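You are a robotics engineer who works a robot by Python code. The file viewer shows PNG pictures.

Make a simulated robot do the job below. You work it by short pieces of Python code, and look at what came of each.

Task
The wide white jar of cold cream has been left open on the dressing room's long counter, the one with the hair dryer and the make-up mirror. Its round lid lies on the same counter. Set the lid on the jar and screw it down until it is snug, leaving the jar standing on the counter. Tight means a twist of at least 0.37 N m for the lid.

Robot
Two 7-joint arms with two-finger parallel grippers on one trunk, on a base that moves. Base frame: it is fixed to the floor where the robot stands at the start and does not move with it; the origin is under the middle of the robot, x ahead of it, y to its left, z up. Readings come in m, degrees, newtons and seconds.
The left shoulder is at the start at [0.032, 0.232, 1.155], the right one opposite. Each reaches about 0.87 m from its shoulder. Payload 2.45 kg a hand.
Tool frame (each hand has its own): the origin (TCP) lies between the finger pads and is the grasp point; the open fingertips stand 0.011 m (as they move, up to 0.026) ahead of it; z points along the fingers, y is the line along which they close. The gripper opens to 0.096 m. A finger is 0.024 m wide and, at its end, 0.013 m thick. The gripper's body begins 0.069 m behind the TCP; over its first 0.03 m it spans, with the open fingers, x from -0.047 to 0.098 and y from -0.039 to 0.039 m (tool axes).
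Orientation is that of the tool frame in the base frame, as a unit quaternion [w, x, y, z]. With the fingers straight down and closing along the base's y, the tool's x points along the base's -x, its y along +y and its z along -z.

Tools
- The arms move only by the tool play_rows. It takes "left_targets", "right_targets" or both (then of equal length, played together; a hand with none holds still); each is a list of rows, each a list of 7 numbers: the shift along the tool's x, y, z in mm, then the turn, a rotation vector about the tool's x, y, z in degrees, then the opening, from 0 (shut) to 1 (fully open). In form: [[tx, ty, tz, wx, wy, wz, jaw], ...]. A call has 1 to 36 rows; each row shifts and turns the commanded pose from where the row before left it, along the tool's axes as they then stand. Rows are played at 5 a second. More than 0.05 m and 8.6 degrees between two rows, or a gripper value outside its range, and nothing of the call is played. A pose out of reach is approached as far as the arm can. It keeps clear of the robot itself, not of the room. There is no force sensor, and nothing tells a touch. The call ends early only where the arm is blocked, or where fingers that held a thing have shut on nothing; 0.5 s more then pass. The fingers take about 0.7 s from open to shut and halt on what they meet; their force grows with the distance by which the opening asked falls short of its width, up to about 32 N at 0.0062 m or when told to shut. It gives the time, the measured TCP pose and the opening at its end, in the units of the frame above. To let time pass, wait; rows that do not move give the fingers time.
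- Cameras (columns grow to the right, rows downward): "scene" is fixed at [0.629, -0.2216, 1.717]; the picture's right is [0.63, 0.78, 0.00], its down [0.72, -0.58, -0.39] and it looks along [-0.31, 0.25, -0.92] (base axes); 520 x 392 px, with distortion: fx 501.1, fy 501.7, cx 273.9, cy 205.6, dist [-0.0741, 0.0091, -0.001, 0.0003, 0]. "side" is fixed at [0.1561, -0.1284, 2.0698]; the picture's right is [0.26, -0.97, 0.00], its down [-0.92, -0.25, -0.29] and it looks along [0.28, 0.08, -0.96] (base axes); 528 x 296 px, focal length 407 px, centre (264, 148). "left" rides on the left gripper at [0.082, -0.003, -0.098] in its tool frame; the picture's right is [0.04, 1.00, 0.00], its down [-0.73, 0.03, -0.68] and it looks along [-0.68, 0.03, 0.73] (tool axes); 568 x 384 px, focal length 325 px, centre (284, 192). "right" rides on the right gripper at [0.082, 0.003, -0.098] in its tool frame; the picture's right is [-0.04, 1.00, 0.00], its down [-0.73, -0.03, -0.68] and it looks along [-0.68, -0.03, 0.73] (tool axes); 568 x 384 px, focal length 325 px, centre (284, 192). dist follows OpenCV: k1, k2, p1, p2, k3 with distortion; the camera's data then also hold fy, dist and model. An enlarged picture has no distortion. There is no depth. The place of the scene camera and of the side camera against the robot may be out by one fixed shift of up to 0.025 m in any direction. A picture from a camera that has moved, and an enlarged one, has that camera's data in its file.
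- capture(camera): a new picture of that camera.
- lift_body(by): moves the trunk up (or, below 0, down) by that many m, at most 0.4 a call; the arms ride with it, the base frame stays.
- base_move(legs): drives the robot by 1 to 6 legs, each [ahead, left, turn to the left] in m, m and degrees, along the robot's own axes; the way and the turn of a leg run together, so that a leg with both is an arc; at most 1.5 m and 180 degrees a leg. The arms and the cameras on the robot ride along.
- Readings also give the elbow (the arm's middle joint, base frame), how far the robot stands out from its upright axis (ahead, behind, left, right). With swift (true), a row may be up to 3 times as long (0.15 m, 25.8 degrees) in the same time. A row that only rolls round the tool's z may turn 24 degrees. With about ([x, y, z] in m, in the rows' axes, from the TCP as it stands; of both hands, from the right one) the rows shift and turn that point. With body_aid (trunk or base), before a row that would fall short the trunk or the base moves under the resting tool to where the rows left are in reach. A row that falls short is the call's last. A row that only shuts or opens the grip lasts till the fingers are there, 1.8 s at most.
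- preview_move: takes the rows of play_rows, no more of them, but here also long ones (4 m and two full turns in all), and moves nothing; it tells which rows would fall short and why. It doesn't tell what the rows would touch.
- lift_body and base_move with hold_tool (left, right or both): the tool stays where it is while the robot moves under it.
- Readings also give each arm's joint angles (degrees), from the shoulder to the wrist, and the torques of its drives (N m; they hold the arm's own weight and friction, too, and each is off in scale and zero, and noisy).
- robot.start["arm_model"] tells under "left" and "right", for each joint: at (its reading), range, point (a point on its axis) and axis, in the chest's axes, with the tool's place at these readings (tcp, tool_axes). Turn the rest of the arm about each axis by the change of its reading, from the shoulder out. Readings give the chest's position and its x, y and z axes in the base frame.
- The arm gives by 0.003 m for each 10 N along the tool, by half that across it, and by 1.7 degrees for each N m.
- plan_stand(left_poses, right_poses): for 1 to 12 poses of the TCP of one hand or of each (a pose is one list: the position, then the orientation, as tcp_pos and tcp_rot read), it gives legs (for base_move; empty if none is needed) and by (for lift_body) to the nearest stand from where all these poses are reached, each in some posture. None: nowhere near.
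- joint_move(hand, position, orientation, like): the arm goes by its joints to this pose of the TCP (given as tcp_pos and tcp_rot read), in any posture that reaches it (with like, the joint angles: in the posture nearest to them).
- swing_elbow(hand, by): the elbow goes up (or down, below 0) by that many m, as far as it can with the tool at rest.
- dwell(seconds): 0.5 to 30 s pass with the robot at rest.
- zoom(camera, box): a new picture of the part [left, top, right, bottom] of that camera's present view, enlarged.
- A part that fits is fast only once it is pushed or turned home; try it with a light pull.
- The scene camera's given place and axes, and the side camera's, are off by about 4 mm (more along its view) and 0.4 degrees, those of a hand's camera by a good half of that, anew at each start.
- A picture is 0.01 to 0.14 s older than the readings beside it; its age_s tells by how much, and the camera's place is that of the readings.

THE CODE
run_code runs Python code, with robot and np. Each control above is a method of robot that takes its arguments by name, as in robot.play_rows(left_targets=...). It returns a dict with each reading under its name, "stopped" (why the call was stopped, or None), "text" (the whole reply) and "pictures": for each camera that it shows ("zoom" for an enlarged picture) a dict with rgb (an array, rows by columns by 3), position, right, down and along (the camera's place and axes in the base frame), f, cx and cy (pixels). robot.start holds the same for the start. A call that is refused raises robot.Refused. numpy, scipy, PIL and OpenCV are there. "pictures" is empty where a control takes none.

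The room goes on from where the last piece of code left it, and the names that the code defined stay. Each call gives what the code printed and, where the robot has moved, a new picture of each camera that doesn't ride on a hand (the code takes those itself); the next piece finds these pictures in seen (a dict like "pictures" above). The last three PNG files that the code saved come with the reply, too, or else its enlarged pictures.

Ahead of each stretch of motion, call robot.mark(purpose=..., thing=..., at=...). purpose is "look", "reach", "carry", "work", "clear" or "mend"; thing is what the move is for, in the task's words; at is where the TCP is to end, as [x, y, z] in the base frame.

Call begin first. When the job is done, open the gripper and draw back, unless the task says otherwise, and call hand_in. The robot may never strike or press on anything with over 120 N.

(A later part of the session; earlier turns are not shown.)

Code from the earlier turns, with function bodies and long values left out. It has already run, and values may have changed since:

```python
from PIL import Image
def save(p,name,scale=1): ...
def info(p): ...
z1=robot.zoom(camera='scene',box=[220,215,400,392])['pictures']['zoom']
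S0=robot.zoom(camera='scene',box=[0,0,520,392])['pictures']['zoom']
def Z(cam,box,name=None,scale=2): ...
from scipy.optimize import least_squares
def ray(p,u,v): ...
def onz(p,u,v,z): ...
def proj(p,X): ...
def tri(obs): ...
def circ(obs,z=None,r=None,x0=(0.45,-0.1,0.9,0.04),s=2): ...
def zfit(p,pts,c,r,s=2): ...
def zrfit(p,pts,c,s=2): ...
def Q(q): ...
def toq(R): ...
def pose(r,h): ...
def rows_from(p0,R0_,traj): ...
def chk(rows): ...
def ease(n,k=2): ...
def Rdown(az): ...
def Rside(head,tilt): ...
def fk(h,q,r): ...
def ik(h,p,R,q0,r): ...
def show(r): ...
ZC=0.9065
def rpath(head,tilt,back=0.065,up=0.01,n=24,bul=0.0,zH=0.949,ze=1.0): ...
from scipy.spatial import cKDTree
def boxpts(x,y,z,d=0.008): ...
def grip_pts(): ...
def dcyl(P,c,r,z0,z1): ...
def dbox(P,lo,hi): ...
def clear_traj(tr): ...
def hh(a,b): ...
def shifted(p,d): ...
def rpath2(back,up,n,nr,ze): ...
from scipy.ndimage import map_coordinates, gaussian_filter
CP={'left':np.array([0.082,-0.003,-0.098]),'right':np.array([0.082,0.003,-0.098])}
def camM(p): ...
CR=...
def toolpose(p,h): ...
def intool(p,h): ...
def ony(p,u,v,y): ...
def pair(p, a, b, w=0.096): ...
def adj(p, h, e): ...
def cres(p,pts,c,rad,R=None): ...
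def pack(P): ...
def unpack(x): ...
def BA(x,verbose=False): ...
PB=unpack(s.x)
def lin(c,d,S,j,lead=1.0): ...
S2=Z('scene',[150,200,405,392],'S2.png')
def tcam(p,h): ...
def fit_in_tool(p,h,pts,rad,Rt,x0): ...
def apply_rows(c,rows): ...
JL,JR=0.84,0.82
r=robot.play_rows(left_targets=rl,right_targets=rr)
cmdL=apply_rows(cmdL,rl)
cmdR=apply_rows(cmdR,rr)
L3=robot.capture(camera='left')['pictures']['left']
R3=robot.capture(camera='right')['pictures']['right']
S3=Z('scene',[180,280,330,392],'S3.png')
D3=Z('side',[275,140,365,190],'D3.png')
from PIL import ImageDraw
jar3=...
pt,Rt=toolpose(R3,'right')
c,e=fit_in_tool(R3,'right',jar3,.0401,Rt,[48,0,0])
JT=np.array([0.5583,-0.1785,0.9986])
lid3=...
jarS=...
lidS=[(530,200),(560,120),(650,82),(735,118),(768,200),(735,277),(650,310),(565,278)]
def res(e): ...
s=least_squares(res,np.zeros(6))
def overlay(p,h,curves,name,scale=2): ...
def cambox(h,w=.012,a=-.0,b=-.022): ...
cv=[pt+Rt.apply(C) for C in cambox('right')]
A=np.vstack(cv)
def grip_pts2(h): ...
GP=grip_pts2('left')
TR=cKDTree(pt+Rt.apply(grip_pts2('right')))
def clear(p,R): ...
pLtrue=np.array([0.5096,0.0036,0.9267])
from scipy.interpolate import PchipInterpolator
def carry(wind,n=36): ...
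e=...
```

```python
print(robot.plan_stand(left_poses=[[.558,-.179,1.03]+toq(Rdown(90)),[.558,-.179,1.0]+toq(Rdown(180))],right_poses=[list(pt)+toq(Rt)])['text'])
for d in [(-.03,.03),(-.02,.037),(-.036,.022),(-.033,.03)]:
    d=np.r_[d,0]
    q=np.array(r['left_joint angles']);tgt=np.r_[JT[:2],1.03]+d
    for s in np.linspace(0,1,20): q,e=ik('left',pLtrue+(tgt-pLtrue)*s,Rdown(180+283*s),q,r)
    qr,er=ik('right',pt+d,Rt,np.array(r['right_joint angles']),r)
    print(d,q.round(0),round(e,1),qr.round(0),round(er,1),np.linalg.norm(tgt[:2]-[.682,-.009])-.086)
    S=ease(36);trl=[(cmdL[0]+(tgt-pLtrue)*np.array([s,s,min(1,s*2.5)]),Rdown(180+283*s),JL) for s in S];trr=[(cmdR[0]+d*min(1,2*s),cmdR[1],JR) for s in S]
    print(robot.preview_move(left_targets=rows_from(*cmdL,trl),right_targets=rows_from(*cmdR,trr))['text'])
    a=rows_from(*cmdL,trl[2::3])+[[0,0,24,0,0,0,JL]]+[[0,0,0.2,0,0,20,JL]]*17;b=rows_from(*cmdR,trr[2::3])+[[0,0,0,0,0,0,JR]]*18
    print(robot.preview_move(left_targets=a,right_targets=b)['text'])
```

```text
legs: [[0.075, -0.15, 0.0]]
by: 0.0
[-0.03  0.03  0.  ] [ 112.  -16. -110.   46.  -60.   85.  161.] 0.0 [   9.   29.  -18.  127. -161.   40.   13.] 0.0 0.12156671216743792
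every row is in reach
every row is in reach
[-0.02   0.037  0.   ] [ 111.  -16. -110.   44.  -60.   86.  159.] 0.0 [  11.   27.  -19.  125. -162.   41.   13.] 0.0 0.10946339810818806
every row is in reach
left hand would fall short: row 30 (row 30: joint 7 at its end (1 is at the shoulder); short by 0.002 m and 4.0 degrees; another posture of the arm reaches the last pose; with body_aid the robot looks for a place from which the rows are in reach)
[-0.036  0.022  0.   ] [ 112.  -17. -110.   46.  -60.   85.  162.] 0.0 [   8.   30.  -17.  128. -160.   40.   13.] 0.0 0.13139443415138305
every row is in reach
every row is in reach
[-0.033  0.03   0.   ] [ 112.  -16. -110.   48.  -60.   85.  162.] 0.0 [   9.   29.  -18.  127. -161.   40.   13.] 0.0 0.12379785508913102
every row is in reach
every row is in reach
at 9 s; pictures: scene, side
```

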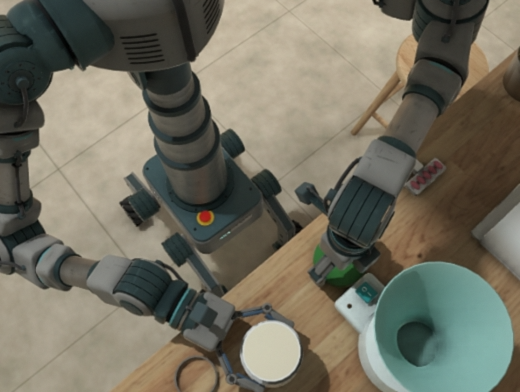

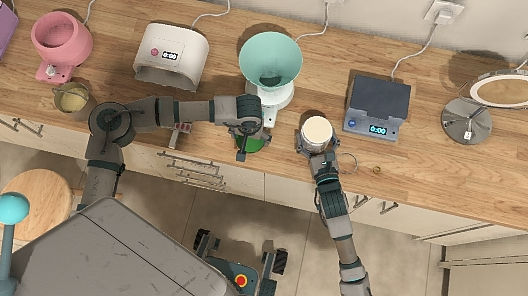

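```python
DJ=np.array([-.034,.025,0]);n=36;k=np.arange(1,n+1);wind=280
dz=PchipInterpolator([0,1,3,8,14,20,29,36],[0,.004,.026,.072,.104,.113,.110,.100])(k)
sy=PchipInterpolator([0,5,9,14,21,28,32,36],[0,0,.05,.27,.68,.96,1,1])(k)
v=np.ones(n);v[:3]=[0,.3,.7];v[-2:]=[.8,.4];aa=np.cumsum(v)/v.sum()*wind
DL=np.array([.0485,-.182,0])+DJ
sj=np.r_[np.zeros(6),ease(12,3),np.ones(18)]
dR=[DJ*s+[0,0,0.0025*np.sin(np.pi*s)**0.5 if 0<s<0.999 else 0] for s in sj]
dL=[DL*s+[0,0,z] for s,z in zip(sy,dz)]
trL=[(cmdL[0]+d,Rdown(180+a),JL) for d,a in zip(dL,aa)];trR=[(cmdR[0]+d,cmdR[1],JR) for d in dR]
print('fixed',clear_traj([(pLtrue+d,Rdown(180+a),1) for d,a in zip(dL,aa)][1:]))
cm=clear_traj([(pLtrue+d-e,Rdown(180+a),1) for d,a,e in zip(dL,aa,dR)]);print('moving',cm['jar'],cm['right'])
rl=rows_from(*cmdL,trL);rr=rows_from(*cmdR,trR);pv=robot.preview_move(left_targets=rl,right_targets=rr)['text'];print(chk(rl),chk(rr),pv)
cf=clear_traj([(pLtrue+d,Rdown(180+a),1) for d,a in zip(dL,aa)])['funnel'][0]
if 'every row' in pv and cm['jar'][0]>8 and cm['right'][0]>8 and cf>15:
    robot.mark(purpose='carry',thing='the round lid, to the jar of cold cream',at=[0.524,-0.1535,1.006])
    r=robot.play_rows(left_targets=rl,right_targets=rr);show(r);cmdL=trL[-1][:2];cmdR=trR[-1][:2]
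    print([l for l in r['text'].split('\n') if 'allow' in l])
    L4=robot.capture(camera='left')['pictures']['left']; save(L4,'L4.png',2)
    R4=robot.capture(camera='right')['pictures']['right']; save(R4,'R4.png',2)
    S5=Z('scene',[190,250,340,363],'S5.png')
    print(toolpose(L4,'left')[0],toolpose(R4,'right')[0])
```

```text
fixed {'jar': (11, 34), 'funnel': (19, 10), 'panel': (1, 2), 'box': (88, 29), 'right': (24, 34)}
moving (11, 35) (11, 35)
(36, 12.1, 8.4) (36, 4.7, 0.0) every row is in reach
t 16.9 stopped None
left [ 0.5246 -0.1526  1.0267] x [-0.173  0.985 -0.003] z [ 0.003 -0.003 -1.   ] az 99.98 open 0.0875 
   q [113.8, -16.1, -112.1, 49.3, -57.0, 83.0, 159.4] tau [20.75, 6.65, 3.85, -3.66, 0.08, -0.14, 0.11] elbow [0.3382, 0.1076, 1.2561]
right [ 0.5215 -0.1543  0.9498] x [0.161 0.073 0.984] z [ 0.891  0.418 -0.177] az 24.48 open 0.0867 
   q [7.0, 23.8, -13.2, 128.1, -157.3, 42.8, 5.2] tau [9.52, 3.95, 4.37, 7.72, -0.09, -1.51, 0.09] elbow [0.0826, -0.3664, 0.8407]
chest [0.0168, -0.0026, 1.1565]
["left joints allow a turn about the tool's z of: [330.0, -20.0]", "right joints allow a turn about the tool's z of: [120.0, -190.0]"]
[ 0.52626151 -0.15242094  1.02639616] [ 0.52302626 -0.15497742  0.95109385]
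at 17 s; pictures: scene, side, L4.png, R4.png, S5.png
```

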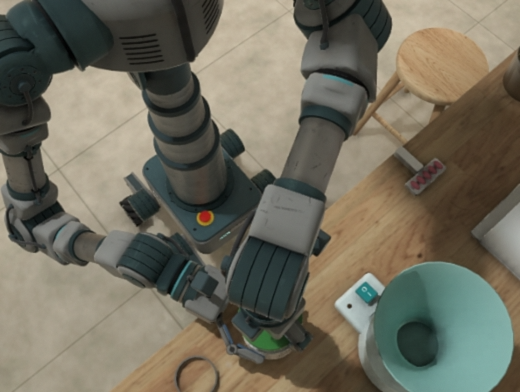

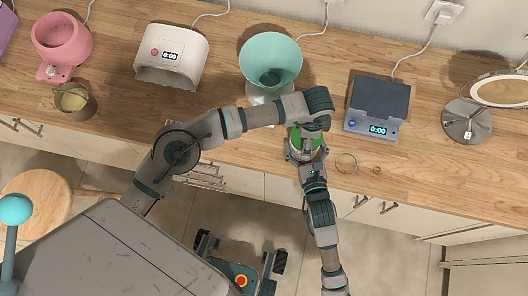

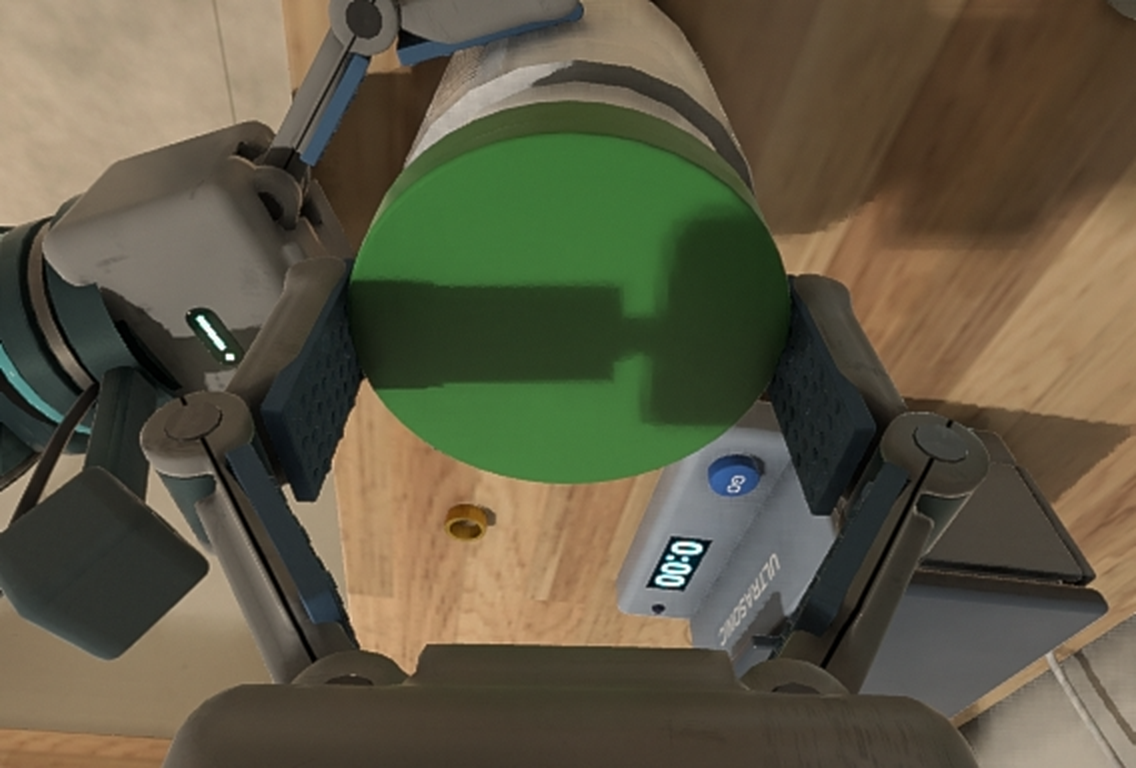

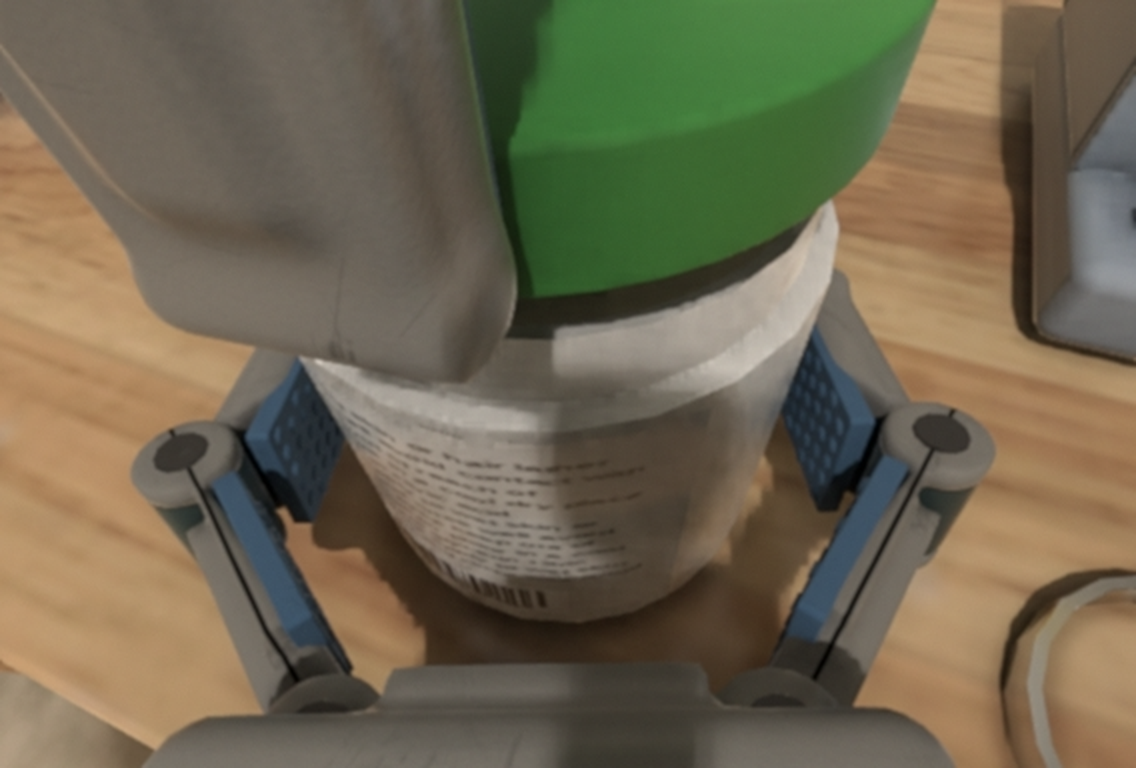

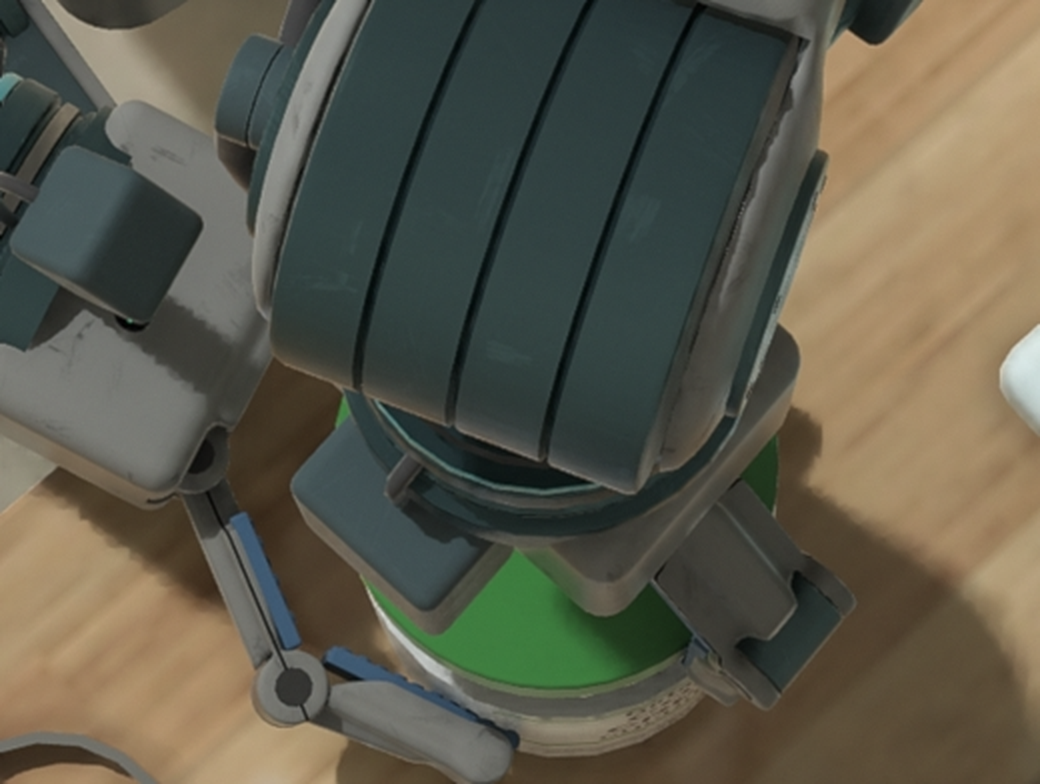

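```python
Ra=Z('right',[220,0,490,183],'Ra.png');La=Z('left',[180,0,400,149],'La.png');Da=Z('side',[270,120,345,162],'Da.png')
pt,Rt=toolpose(R4,'right')
cj,_=fit_in_tool(R4,'right',jar3,.0401,Rt,[48,0,0])
cb,e=fit_in_tool(R4,'right',[(520,297),(600,292),(680,274),(760,245),(820,207),(862,168)],.0439,Rt,cj+[12,0,0]);print('lid bottom - jar top',Rt.apply(cb-cj).round(1),e)
ct,e=fit_in_tool(R4,'right',[(520,152),(600,147),(700,130),(790,101),(860,67),(915,25)],.0439,Rt,cj+[25,0,0]);print('lid top - jar top',Rt.apply(ct-cj).round(1),e)
```

```text
lid bottom - jar top [0.8 0.9 9.7] 0.36
lid top - jar top [ 2.1  0.8 23.9] 0.4
at 17 s; pictures: Ra.png, La.png, Da.png
```

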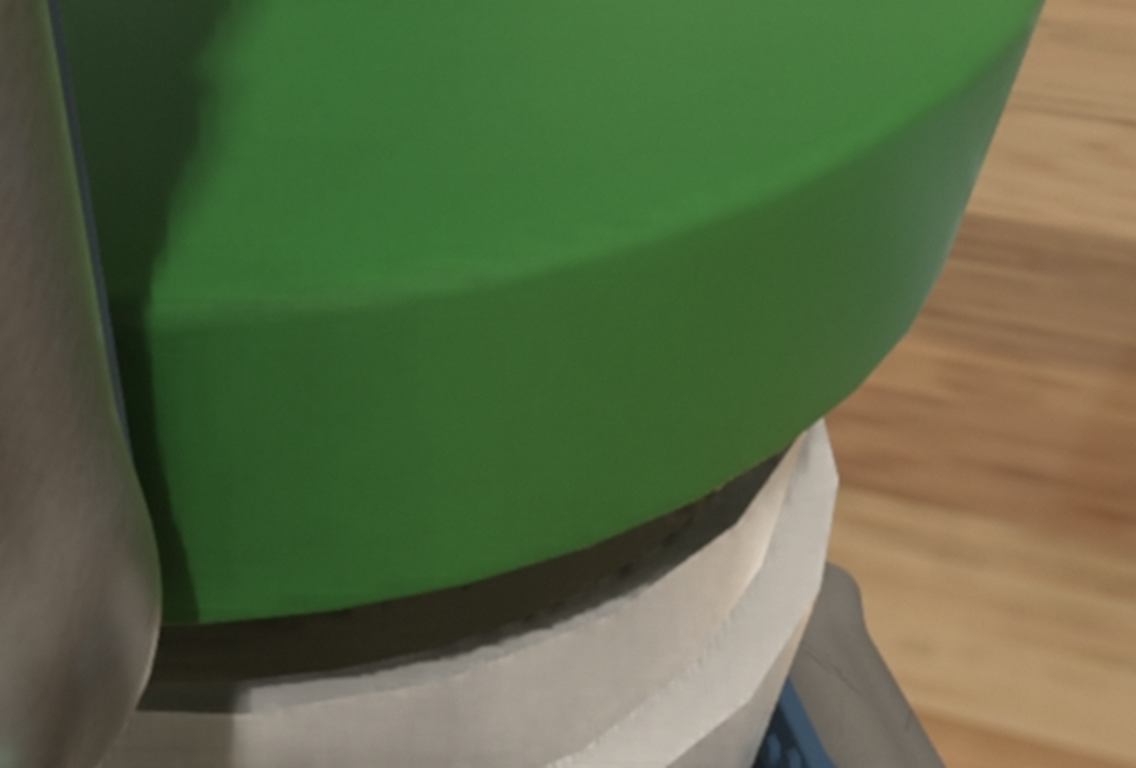

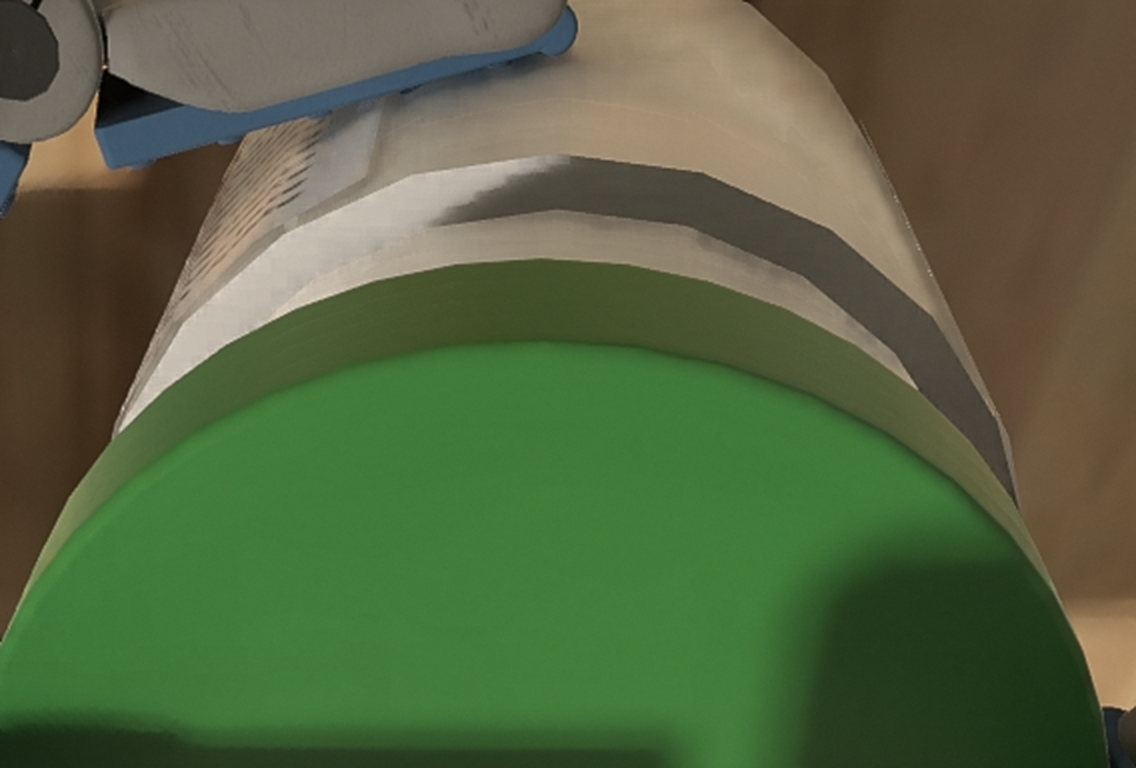

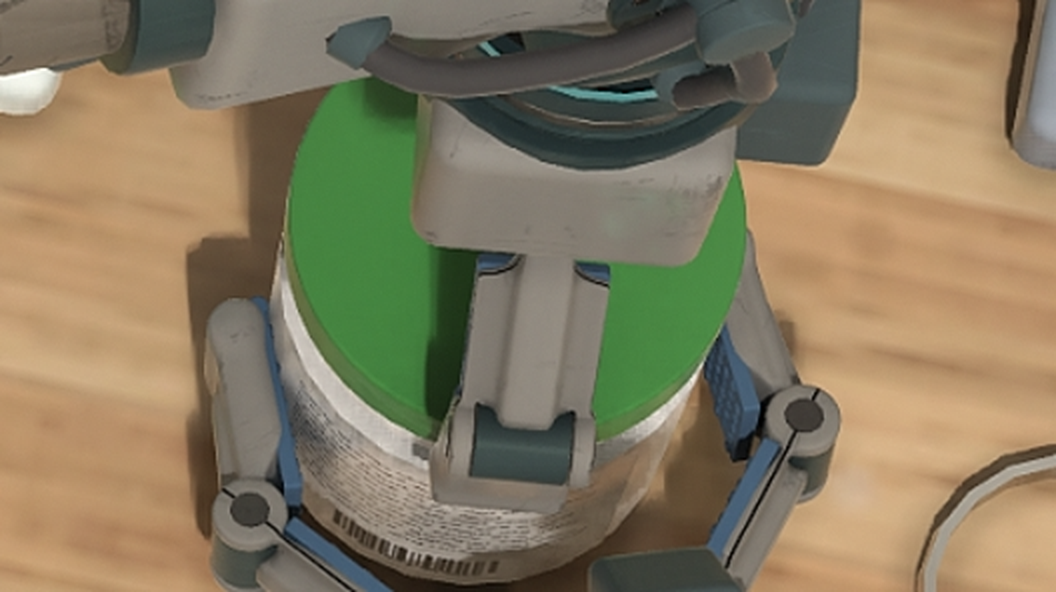

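```python
ptl,Rtl=toolpose(L4,'left')
lbL=[(70,495),(113,439),(210,357),(290,313),(370,282),(460,264),(545,258),(630,264),(715,282),(790,312),(860,350),(920,393),(1018,507)]
clb,e=fit_in_tool(La,'left',lbL,.0440,Rtl,[0,0,15]);print('lid bottom in left tool',clb,e)
shL=[(183,322),(285,231),(418,173),(563,155),(704,173),(830,228),(932,315),(1000,422)]
csh,e=fit_in_tool(La,'left',shL,.0443,Rtl,[0,0,39]);print('shoulder',csh,e,Rtl.apply(clb-csh).round(1))
lbR=[(200,624),(330,611),(460,585),(590,546),(720,488),(790,445),(860,390),(908,330)]
qL=tcam(La,'left');qR=tcam(Ra,'right');clb0=np.array([0.3,0,14.9])
def res(x):
    d=x[:3];cl=x[3:6]
    return np.r_[cres(qR,lbR,(cj+Rt.inv().apply(d))/1000,.0440,Rt.inv())/2,cres(qL,shL,(cl+Rtl.inv().apply(-d-[0,0,12.3]))/1000,.0443,Rtl.inv()),cres(qL,lbL,cl/1000,.044,Rtl.inv()),(cl-clb0)/.5]
s=least_squares(res,np.r_[0,0,12,clb0]);print(s.x.round(2),s.fun.round(1));dHover=s.x[:3]
```

```text
lid bottom in left tool [ 0.2  0.  15.5] 0.56
shoulder [-0.5  1.6 39.4] 0.39 [-1.7  0.4 23.9]
[-1.74  0.58 12.03  0.28  0.03 15.14] [-0.3 -0.1 -0.2 -0.   0.1  0.2  0.6 -0.1 -0.4  0.6  0.1 -0.8  0.   0.1
 -0.2  0.2  0.2 -0.1 -0.8 -0.7  0.3  0.2  0.7  0.9  0.9 -0.4 -0.8 -0.5
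 -0.  -0.   0.1  0.5]
at 17 s; pictures: none, as the robot has not moved
```

```python
rHover=r
S=np.array([.12,.35,.6,.78,.9,1.0])
trL=lin(cmdL,[0.0016,-0.0006,-0.0205],S,JL,lead=2.9)
r=robot.play_rows(left_targets=rows_from(*cmdL,trL));show(r);cmdL=trL[-1][:2]
def look(tag):
    global Lc,Rc,La,Ra
    Lc=robot.capture(camera='left')['pictures']['left'];Rc=robot.capture(camera='right')['pictures']['right']
    La=Z('left',[180,0,400,149],f'La{tag}.png');save(Rc,f'R{tag}.png',2)
    print(toolpose(Lc,'left')[0].round(4),toolpose(Rc,'right')[0].round(4))
look('5');Ra=Z('right',[220,40,490,223],'Ra.png')
```

```text
t 18.2 stopped None
left [ 0.5266 -0.1538  1.0075] x [-0.17   0.985  0.001] z [ 0.001  0.002 -1.   ] az 99.82 open 0.0875 
   q [112.1, -16.3, -113.0, 49.7, -57.9, 81.4, 159.6] tau [19.99, 6.07, 3.03, -4.15, -0.17, -0.41, 0.11] elbow [0.3433, 0.1074, 1.2444]
right [ 0.5216 -0.1543  0.9498] x [0.16  0.072 0.984] z [ 0.891  0.419 -0.176] az 24.18 open 0.0867 
   q [7.0, 23.8, -13.2, 128.0, -157.2, 42.8, 5.2] tau [9.76, 4.15, 4.08, 7.56, 0.0, -1.66, 0.0] elbow [0.0826, -0.3664, 0.8407]
chest [0.0168, -0.0025, 1.1565]
[ 0.526  -0.1529  1.0069] [ 0.5231 -0.1549  0.9511]
at 18 s; pictures: scene, side, La5.png, R5.png, Ra.png
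```

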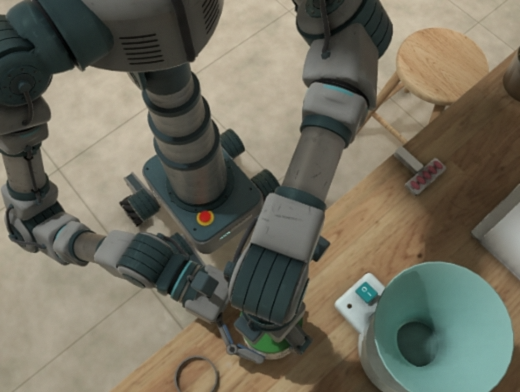

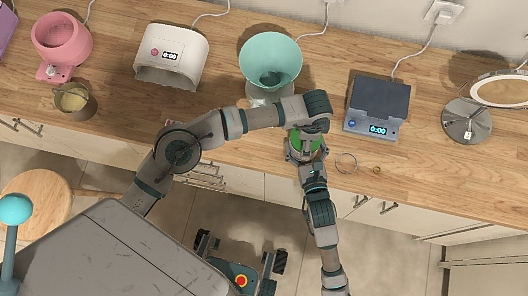

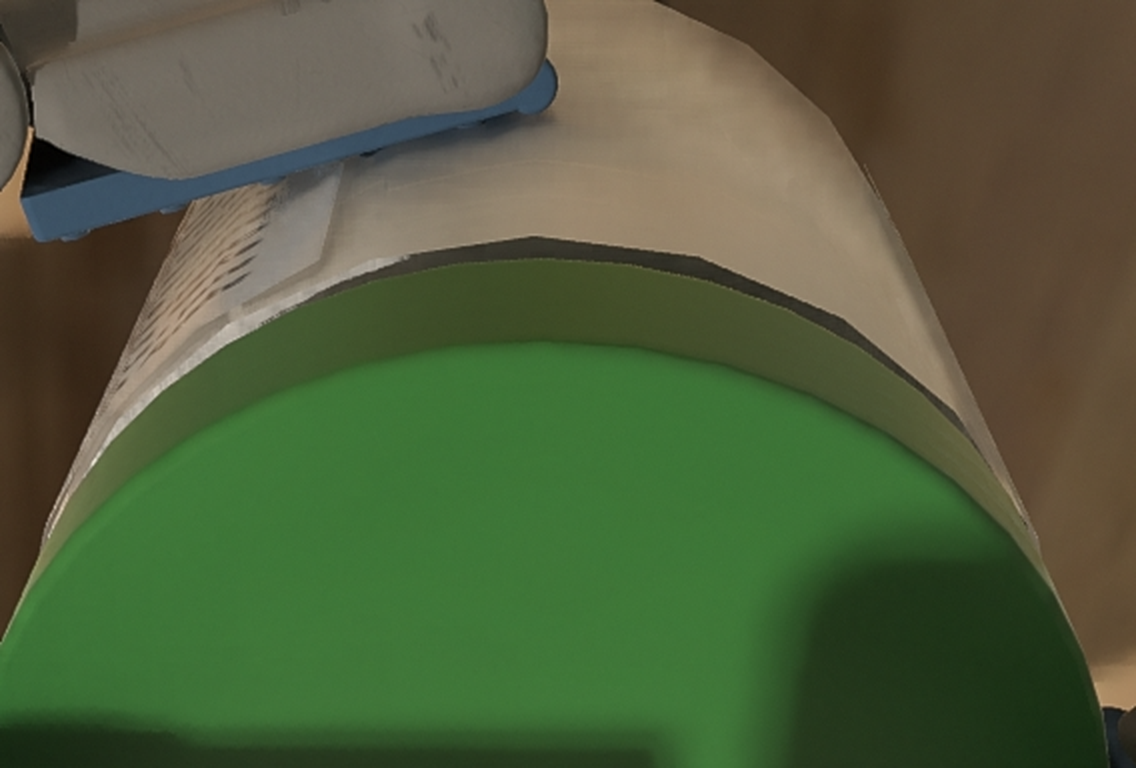

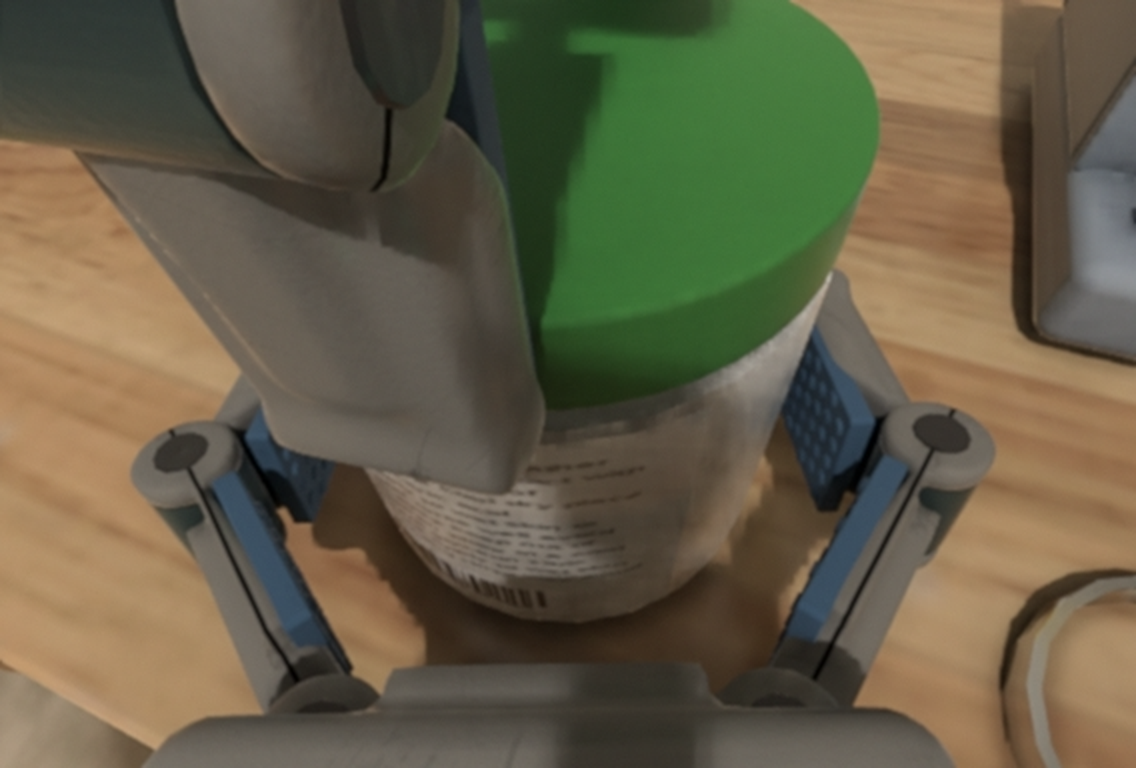

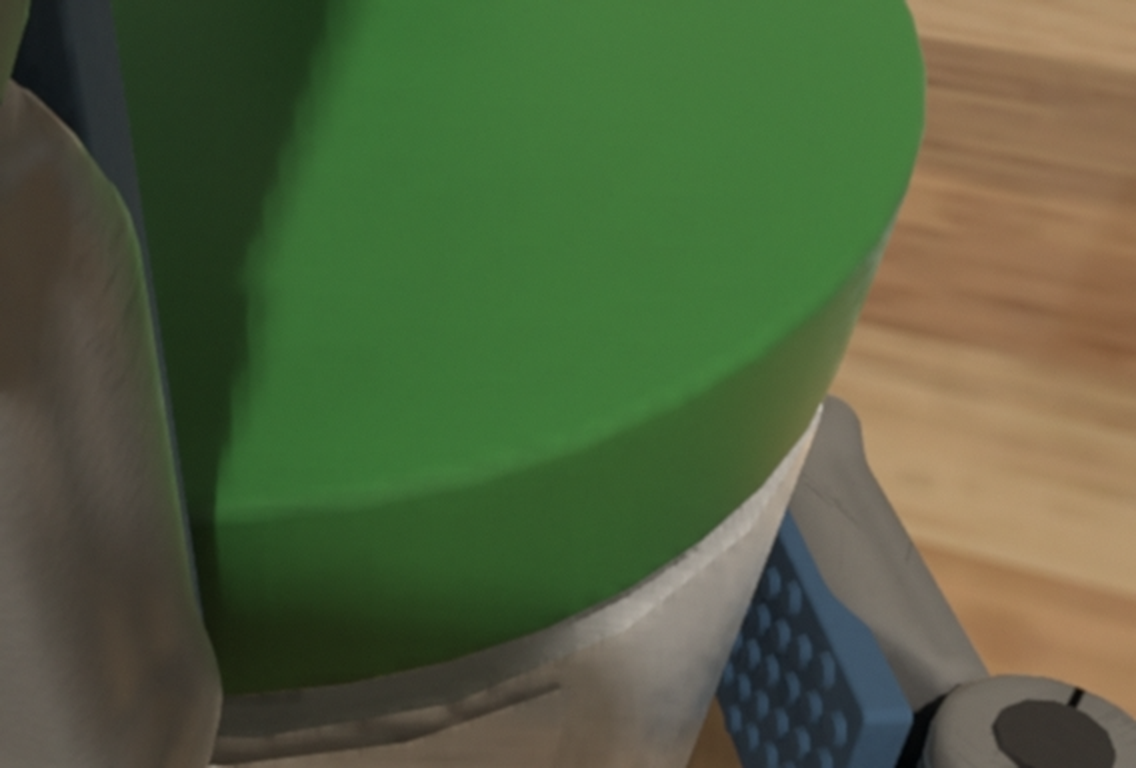

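```python
def lower_edge(p,cols):
    a=p['rgb'].astype(float);g=(a[...,1]-a[...,0])/(a[...,1]+a[...,0]+5);g=gaussian_filter(g,0.8);pts=[]
    for c in cols:
        m=g[:,c]>0.11;idx=np.where(m&(a[:,c,1]>a[:,c,2]*1.35))[0]
        if len(idx)<20: continue
        i=idx.max()
        if i>=len(m)-5 or not m[i-10:i].all(): continue
        f=(g[i,c]-0.11)/(g[i,c]-g[i+1,c]+1e-9);pts.append((2*(c+.5),2*(i+.5+np.clip(f,0,1))))
    return pts
def depthR(p,cols):
    pts=lower_edge(p,cols);q=tcam(p,'right')
    s=least_squares(lambda x:cres(q,pts,(cj+Rt.inv().apply([0,0,x[0]]))/1000,.044,Rt.inv()),[-8],loss='cauchy');return round(s.x[0],2),len(pts),round(float(np.median(abs(s.fun))),2)
print(depthR(Ra,range(130,380,10)))
shL=[(112,432),(227,325),(377,259),(540,236),(700,256),(840,315),(952,410)]
lbR=[(225,695),(350,683),(470,655),(580,612),(680,555),(760,487),(822,405)]
qL=tcam(La,'left');qR=tcam(Ra,'right')
s=least_squares(res,np.r_[0,0,-8,clb0]);print(s.x.round(2),s.fun.round(1))
def jac(h,r):
    q=np.array(r[h+'_joint angles']);p,R,_=fk(h,q,r);J=[]
    for i in range(7):
        q2=q.copy();q2[i]+=.01;p2,R2,_=fk(h,q2,r);J.append(np.r_[p2-p,(R2*R.inv()).as_rotvec()]/np.radians(.01))
    return np.array(J)
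def wrench(h,r,r0):
    w=1/np.array([.5,.5,.4,.4,.1,.1,.06]);return np.linalg.lstsq(jac(h,r)*w[:,None],(np.array(r[h+'_joint torques'])-r0[h+'_joint torques'])*w,rcond=None)[0].round(2)
print(wrench('left',r,rHover),wrench('right',r,rHover));print(jac('right',r)[:,5].round(2),jac('left',r)[:,5].round(2))
```

```text
(np.float64(-6.51), 25, 0.72)
[-0.22  0.54 -7.18  0.21  0.02 15.36] [-0.1  0.2  0.2  0.   0.  -0.1  0.1 -1.   0.5  0.   0.2  0.6  0.3 -1.4
  0.3 -0.1 -0.8 -0.8  0.2  0.1  0.6  0.8  0.9 -0.4 -0.8 -0.4  0.3 -0.2
  0.   0.9]
[ 5.91 -5.03 -1.97  0.95  0.85  0.01] [ 1.34  0.02 -0.58  0.06 -0.19  0.38]
[-0.   -0.06 -0.91  0.41  0.54 -0.09 -0.17] [-0.    0.95 -0.31 -0.84  0.15  0.    1.  ]
at 18 s; pictures: none, as the robot has not moved
```

```python
rSeat=r;TOT=0;FEED=0;LOG=[]
def azof(r):
    M=pose(r,'left')[1].as_matrix();return np.degrees(np.arctan2(M[1,0],M[0,0]))
def turn(rows):
    global r,cmdL,TOT,FEED
    r=robot.play_rows(left_targets=[[float(x) for x in w] for w in rows]);cmdL=apply_rows(cmdL,rows);TOT+=sum(w[5] for w in rows);FEED+=sum(w[2] for w in rows)
    M=cmdL[1].as_matrix();lag=(azof(r)-np.degrees(np.arctan2(M[1,0],M[0,0]))+180)%360-180
    zr=pose(r,'right')[1].as_matrix()[:,2]
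    LOG.append((TOT,lag,r['left_joint torques'][6]))
    print(f"tot {TOT:.1f} feed {FEED:.2f} lag {lag:.2f} tau7 {r['left_joint torques'][6]} q7 {r['left_joint angles'][6]} pos {r['left_tcp_pos']} Rhead {np.degrees(np.arctan2(zr[1],zr[0])):.2f} stop {r['stopped']}",wrench('left',r,rHover),wrench('right',r,rHover))
    return lag,r['left_joint torques'][6]
robot.mark(purpose='work',thing='screw the round lid down on the jar',at=[0.526,-0.153,1.004])
turn([[0,0,0.7,0,0,3,JL],[0,0,0.3,0,0,6,JL]]+[[0,0,0.065,0,0,8.5,JL]]*18+[[0,0,0.04,0,0,5,JL]])
show(r);look('6');Ra=Z('right',[110,20,440,243],'Ra.png');print(depthR(Ra,range(100,470,10)))
```

```text
tot 167.0 feed 2.21 lag 0.16 tau7 0.01 q7 -4.6 pos [0.5253, -0.1525, 1.0055] Rhead 24.69 stop None [ 1.54 -5.36 -3.97  0.58 -0.45 -0.1 ] [-0.73  5.5  -0.55 -0.23 -0.13 -0.55]
t 22.8 stopped None
left [ 0.5253 -0.1525  1.0055] x [ 0.393 -0.919  0.001] z [-0.001 -0.002 -1.   ] az -66.84 open 0.0875 
   q [105.8, -14.8, -101.0, 49.1, -71.7, 87.3, -4.6] tau [19.12, 4.34, 3.84, -2.96, -0.39, -0.95, 0.01] elbow [0.3502, 0.1169, 1.2171]
right [ 0.5215 -0.1561  0.9504] x [0.158 0.071 0.985] z [ 0.895  0.411 -0.173] az 24.11 open 0.0867 
   q [6.9, 23.6, -13.0, 127.9, -157.6, 42.7, 5.2] tau [9.16, 2.68, 2.44, 8.31, 0.14, -1.52, -0.08] elbow [0.0803, -0.3633, 0.8393]
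chest [0.0165, -0.0021, 1.1542]
[ 0.5267 -0.1544  1.0029] [ 0.5222 -0.1557  0.9498]
(np.float64(-8.27), 10, 0.57)
at 23 s; pictures: scene, side, La6.png, R6.png, Ra.png
```

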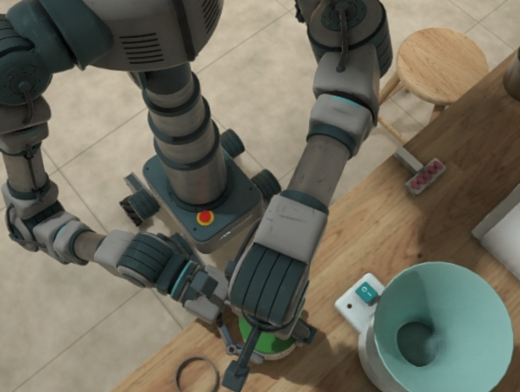

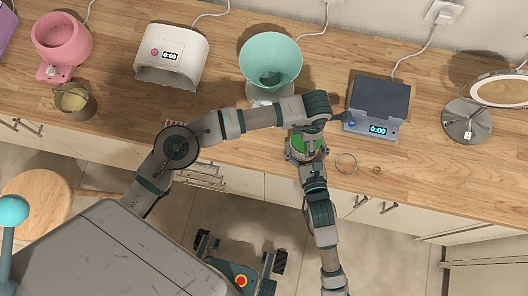

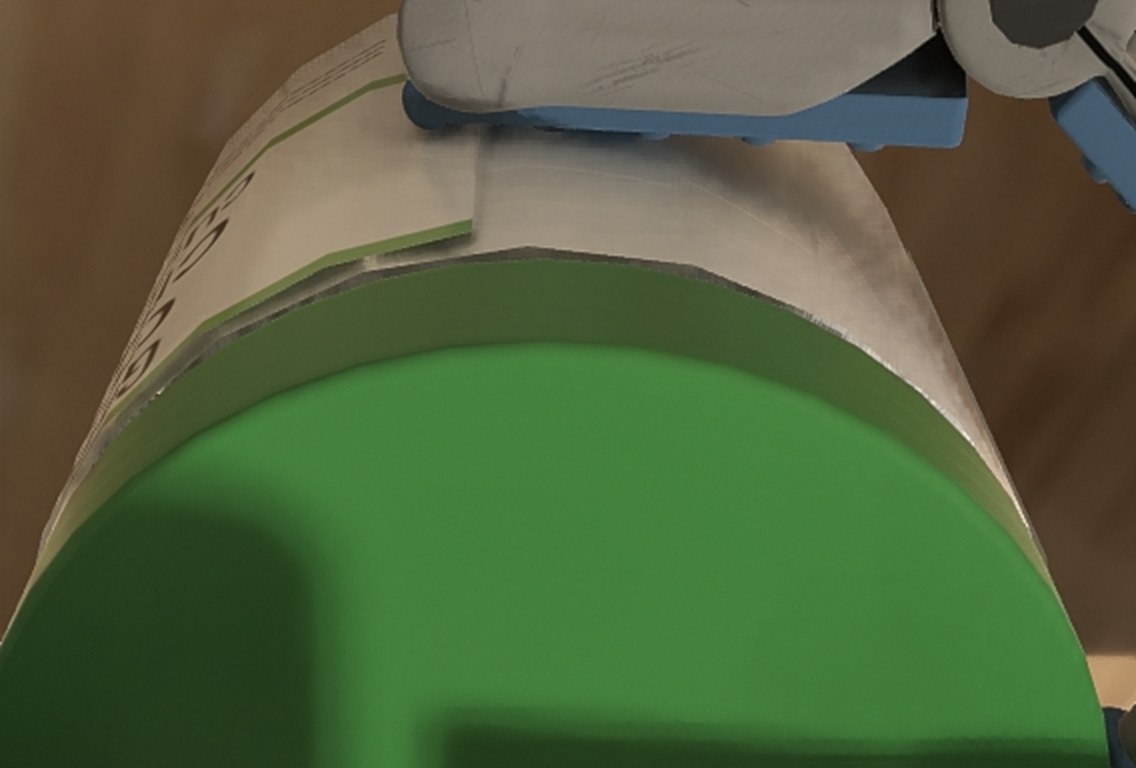

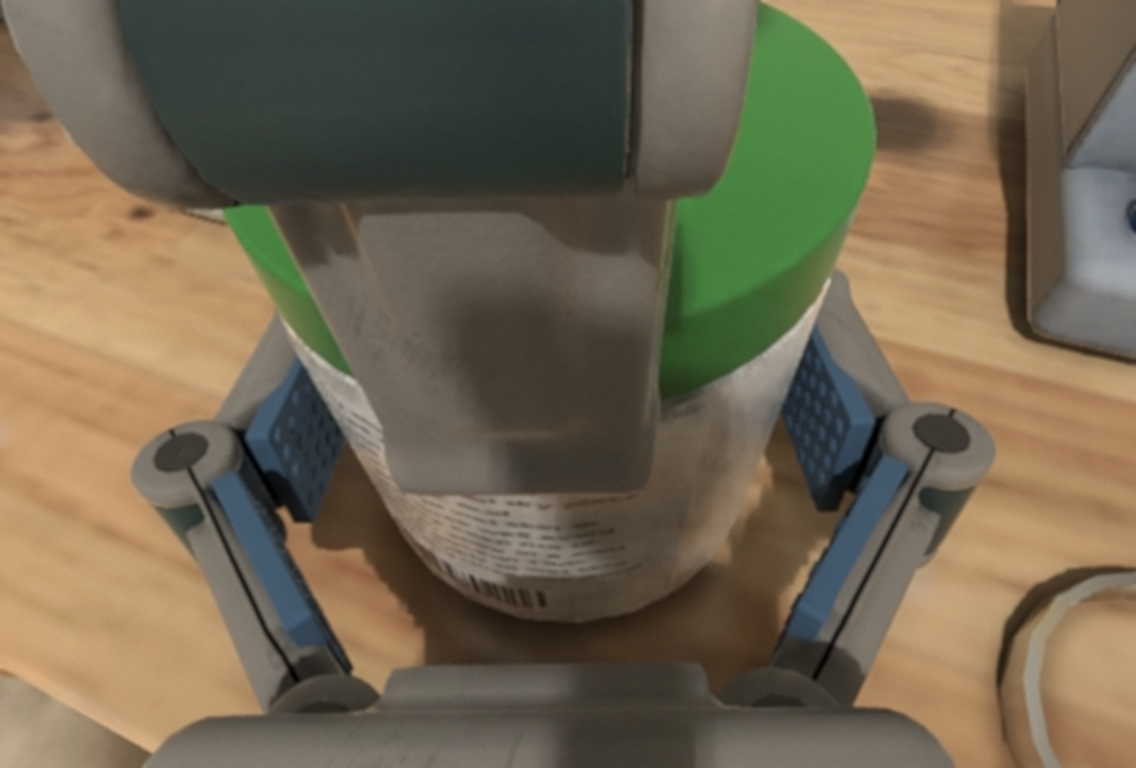

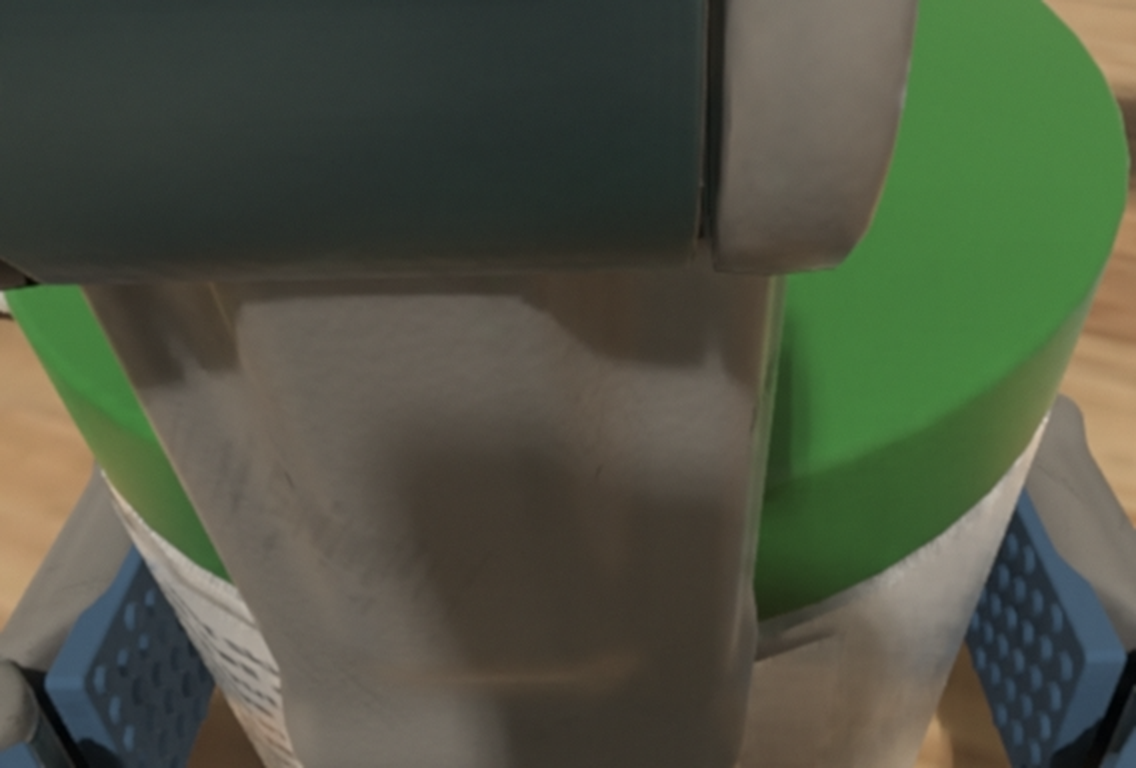

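```python
JL=0.885
print(robot.preview_move(left_targets=[[0,0,0.08,0,0,8.5,JL]]*19)['text'])
turn([[0,0,0.04,0,0,5,JL]]+[[0,0,0.08,0,0,8.5,JL]]*9+[[0,0,0.04,0,0,5,JL]])
show(r);look('7');Ra=Z('right',[110,20,440,243]);print(depthR(Ra,range(100,470,10)));Da=Z('side',[255,110,375,200],'Da.png')
```

```text
every row is in reach
tot 253.5 feed 3.01 lag 0.32 tau7 -0.31 q7 -89.8 pos [0.5259, -0.1533, 1.0037] Rhead 24.44 stop None [-1.21 -3.19 -2.42  0.19 -1.1  -0.42] [ 0.23  3.76 -0.34 -0.36 -0.02  0.37]
t 25.4 stopped None
left [ 0.5259 -0.1533  1.0037] x [-0.892 -0.451 -0.001] z [-0.001  0.004 -1.   ] az -153.18 open 0.0873 
   q [103.2, -14.6, -96.2, 49.2, -77.3, 89.8, -89.8] tau [20.04, 4.17, 4.28, -2.41, -0.51, -0.93, -0.31] elbow [0.3506, 0.1165, 1.2085]
right [ 0.5213 -0.1561  0.9504] x [0.159 0.069 0.985] z [ 0.897  0.407 -0.174] az 23.43 open 0.0867 
   q [6.7, 23.1, -13.0, 128.1, -158.4, 43.0, 5.4] tau [9.22, 2.64, 2.7, 8.19, 0.33, -1.46, -0.32] elbow [0.0751, -0.3606, 0.8406]
chest [0.0168, -0.0024, 1.1542]
[ 0.5262 -0.154   1.0019] [ 0.5226 -0.1567  0.9507]
(np.float64(-9.32), 37, 0.97)
at 25 s; pictures: scene, side, La7.png, R7.png, Da.png
```

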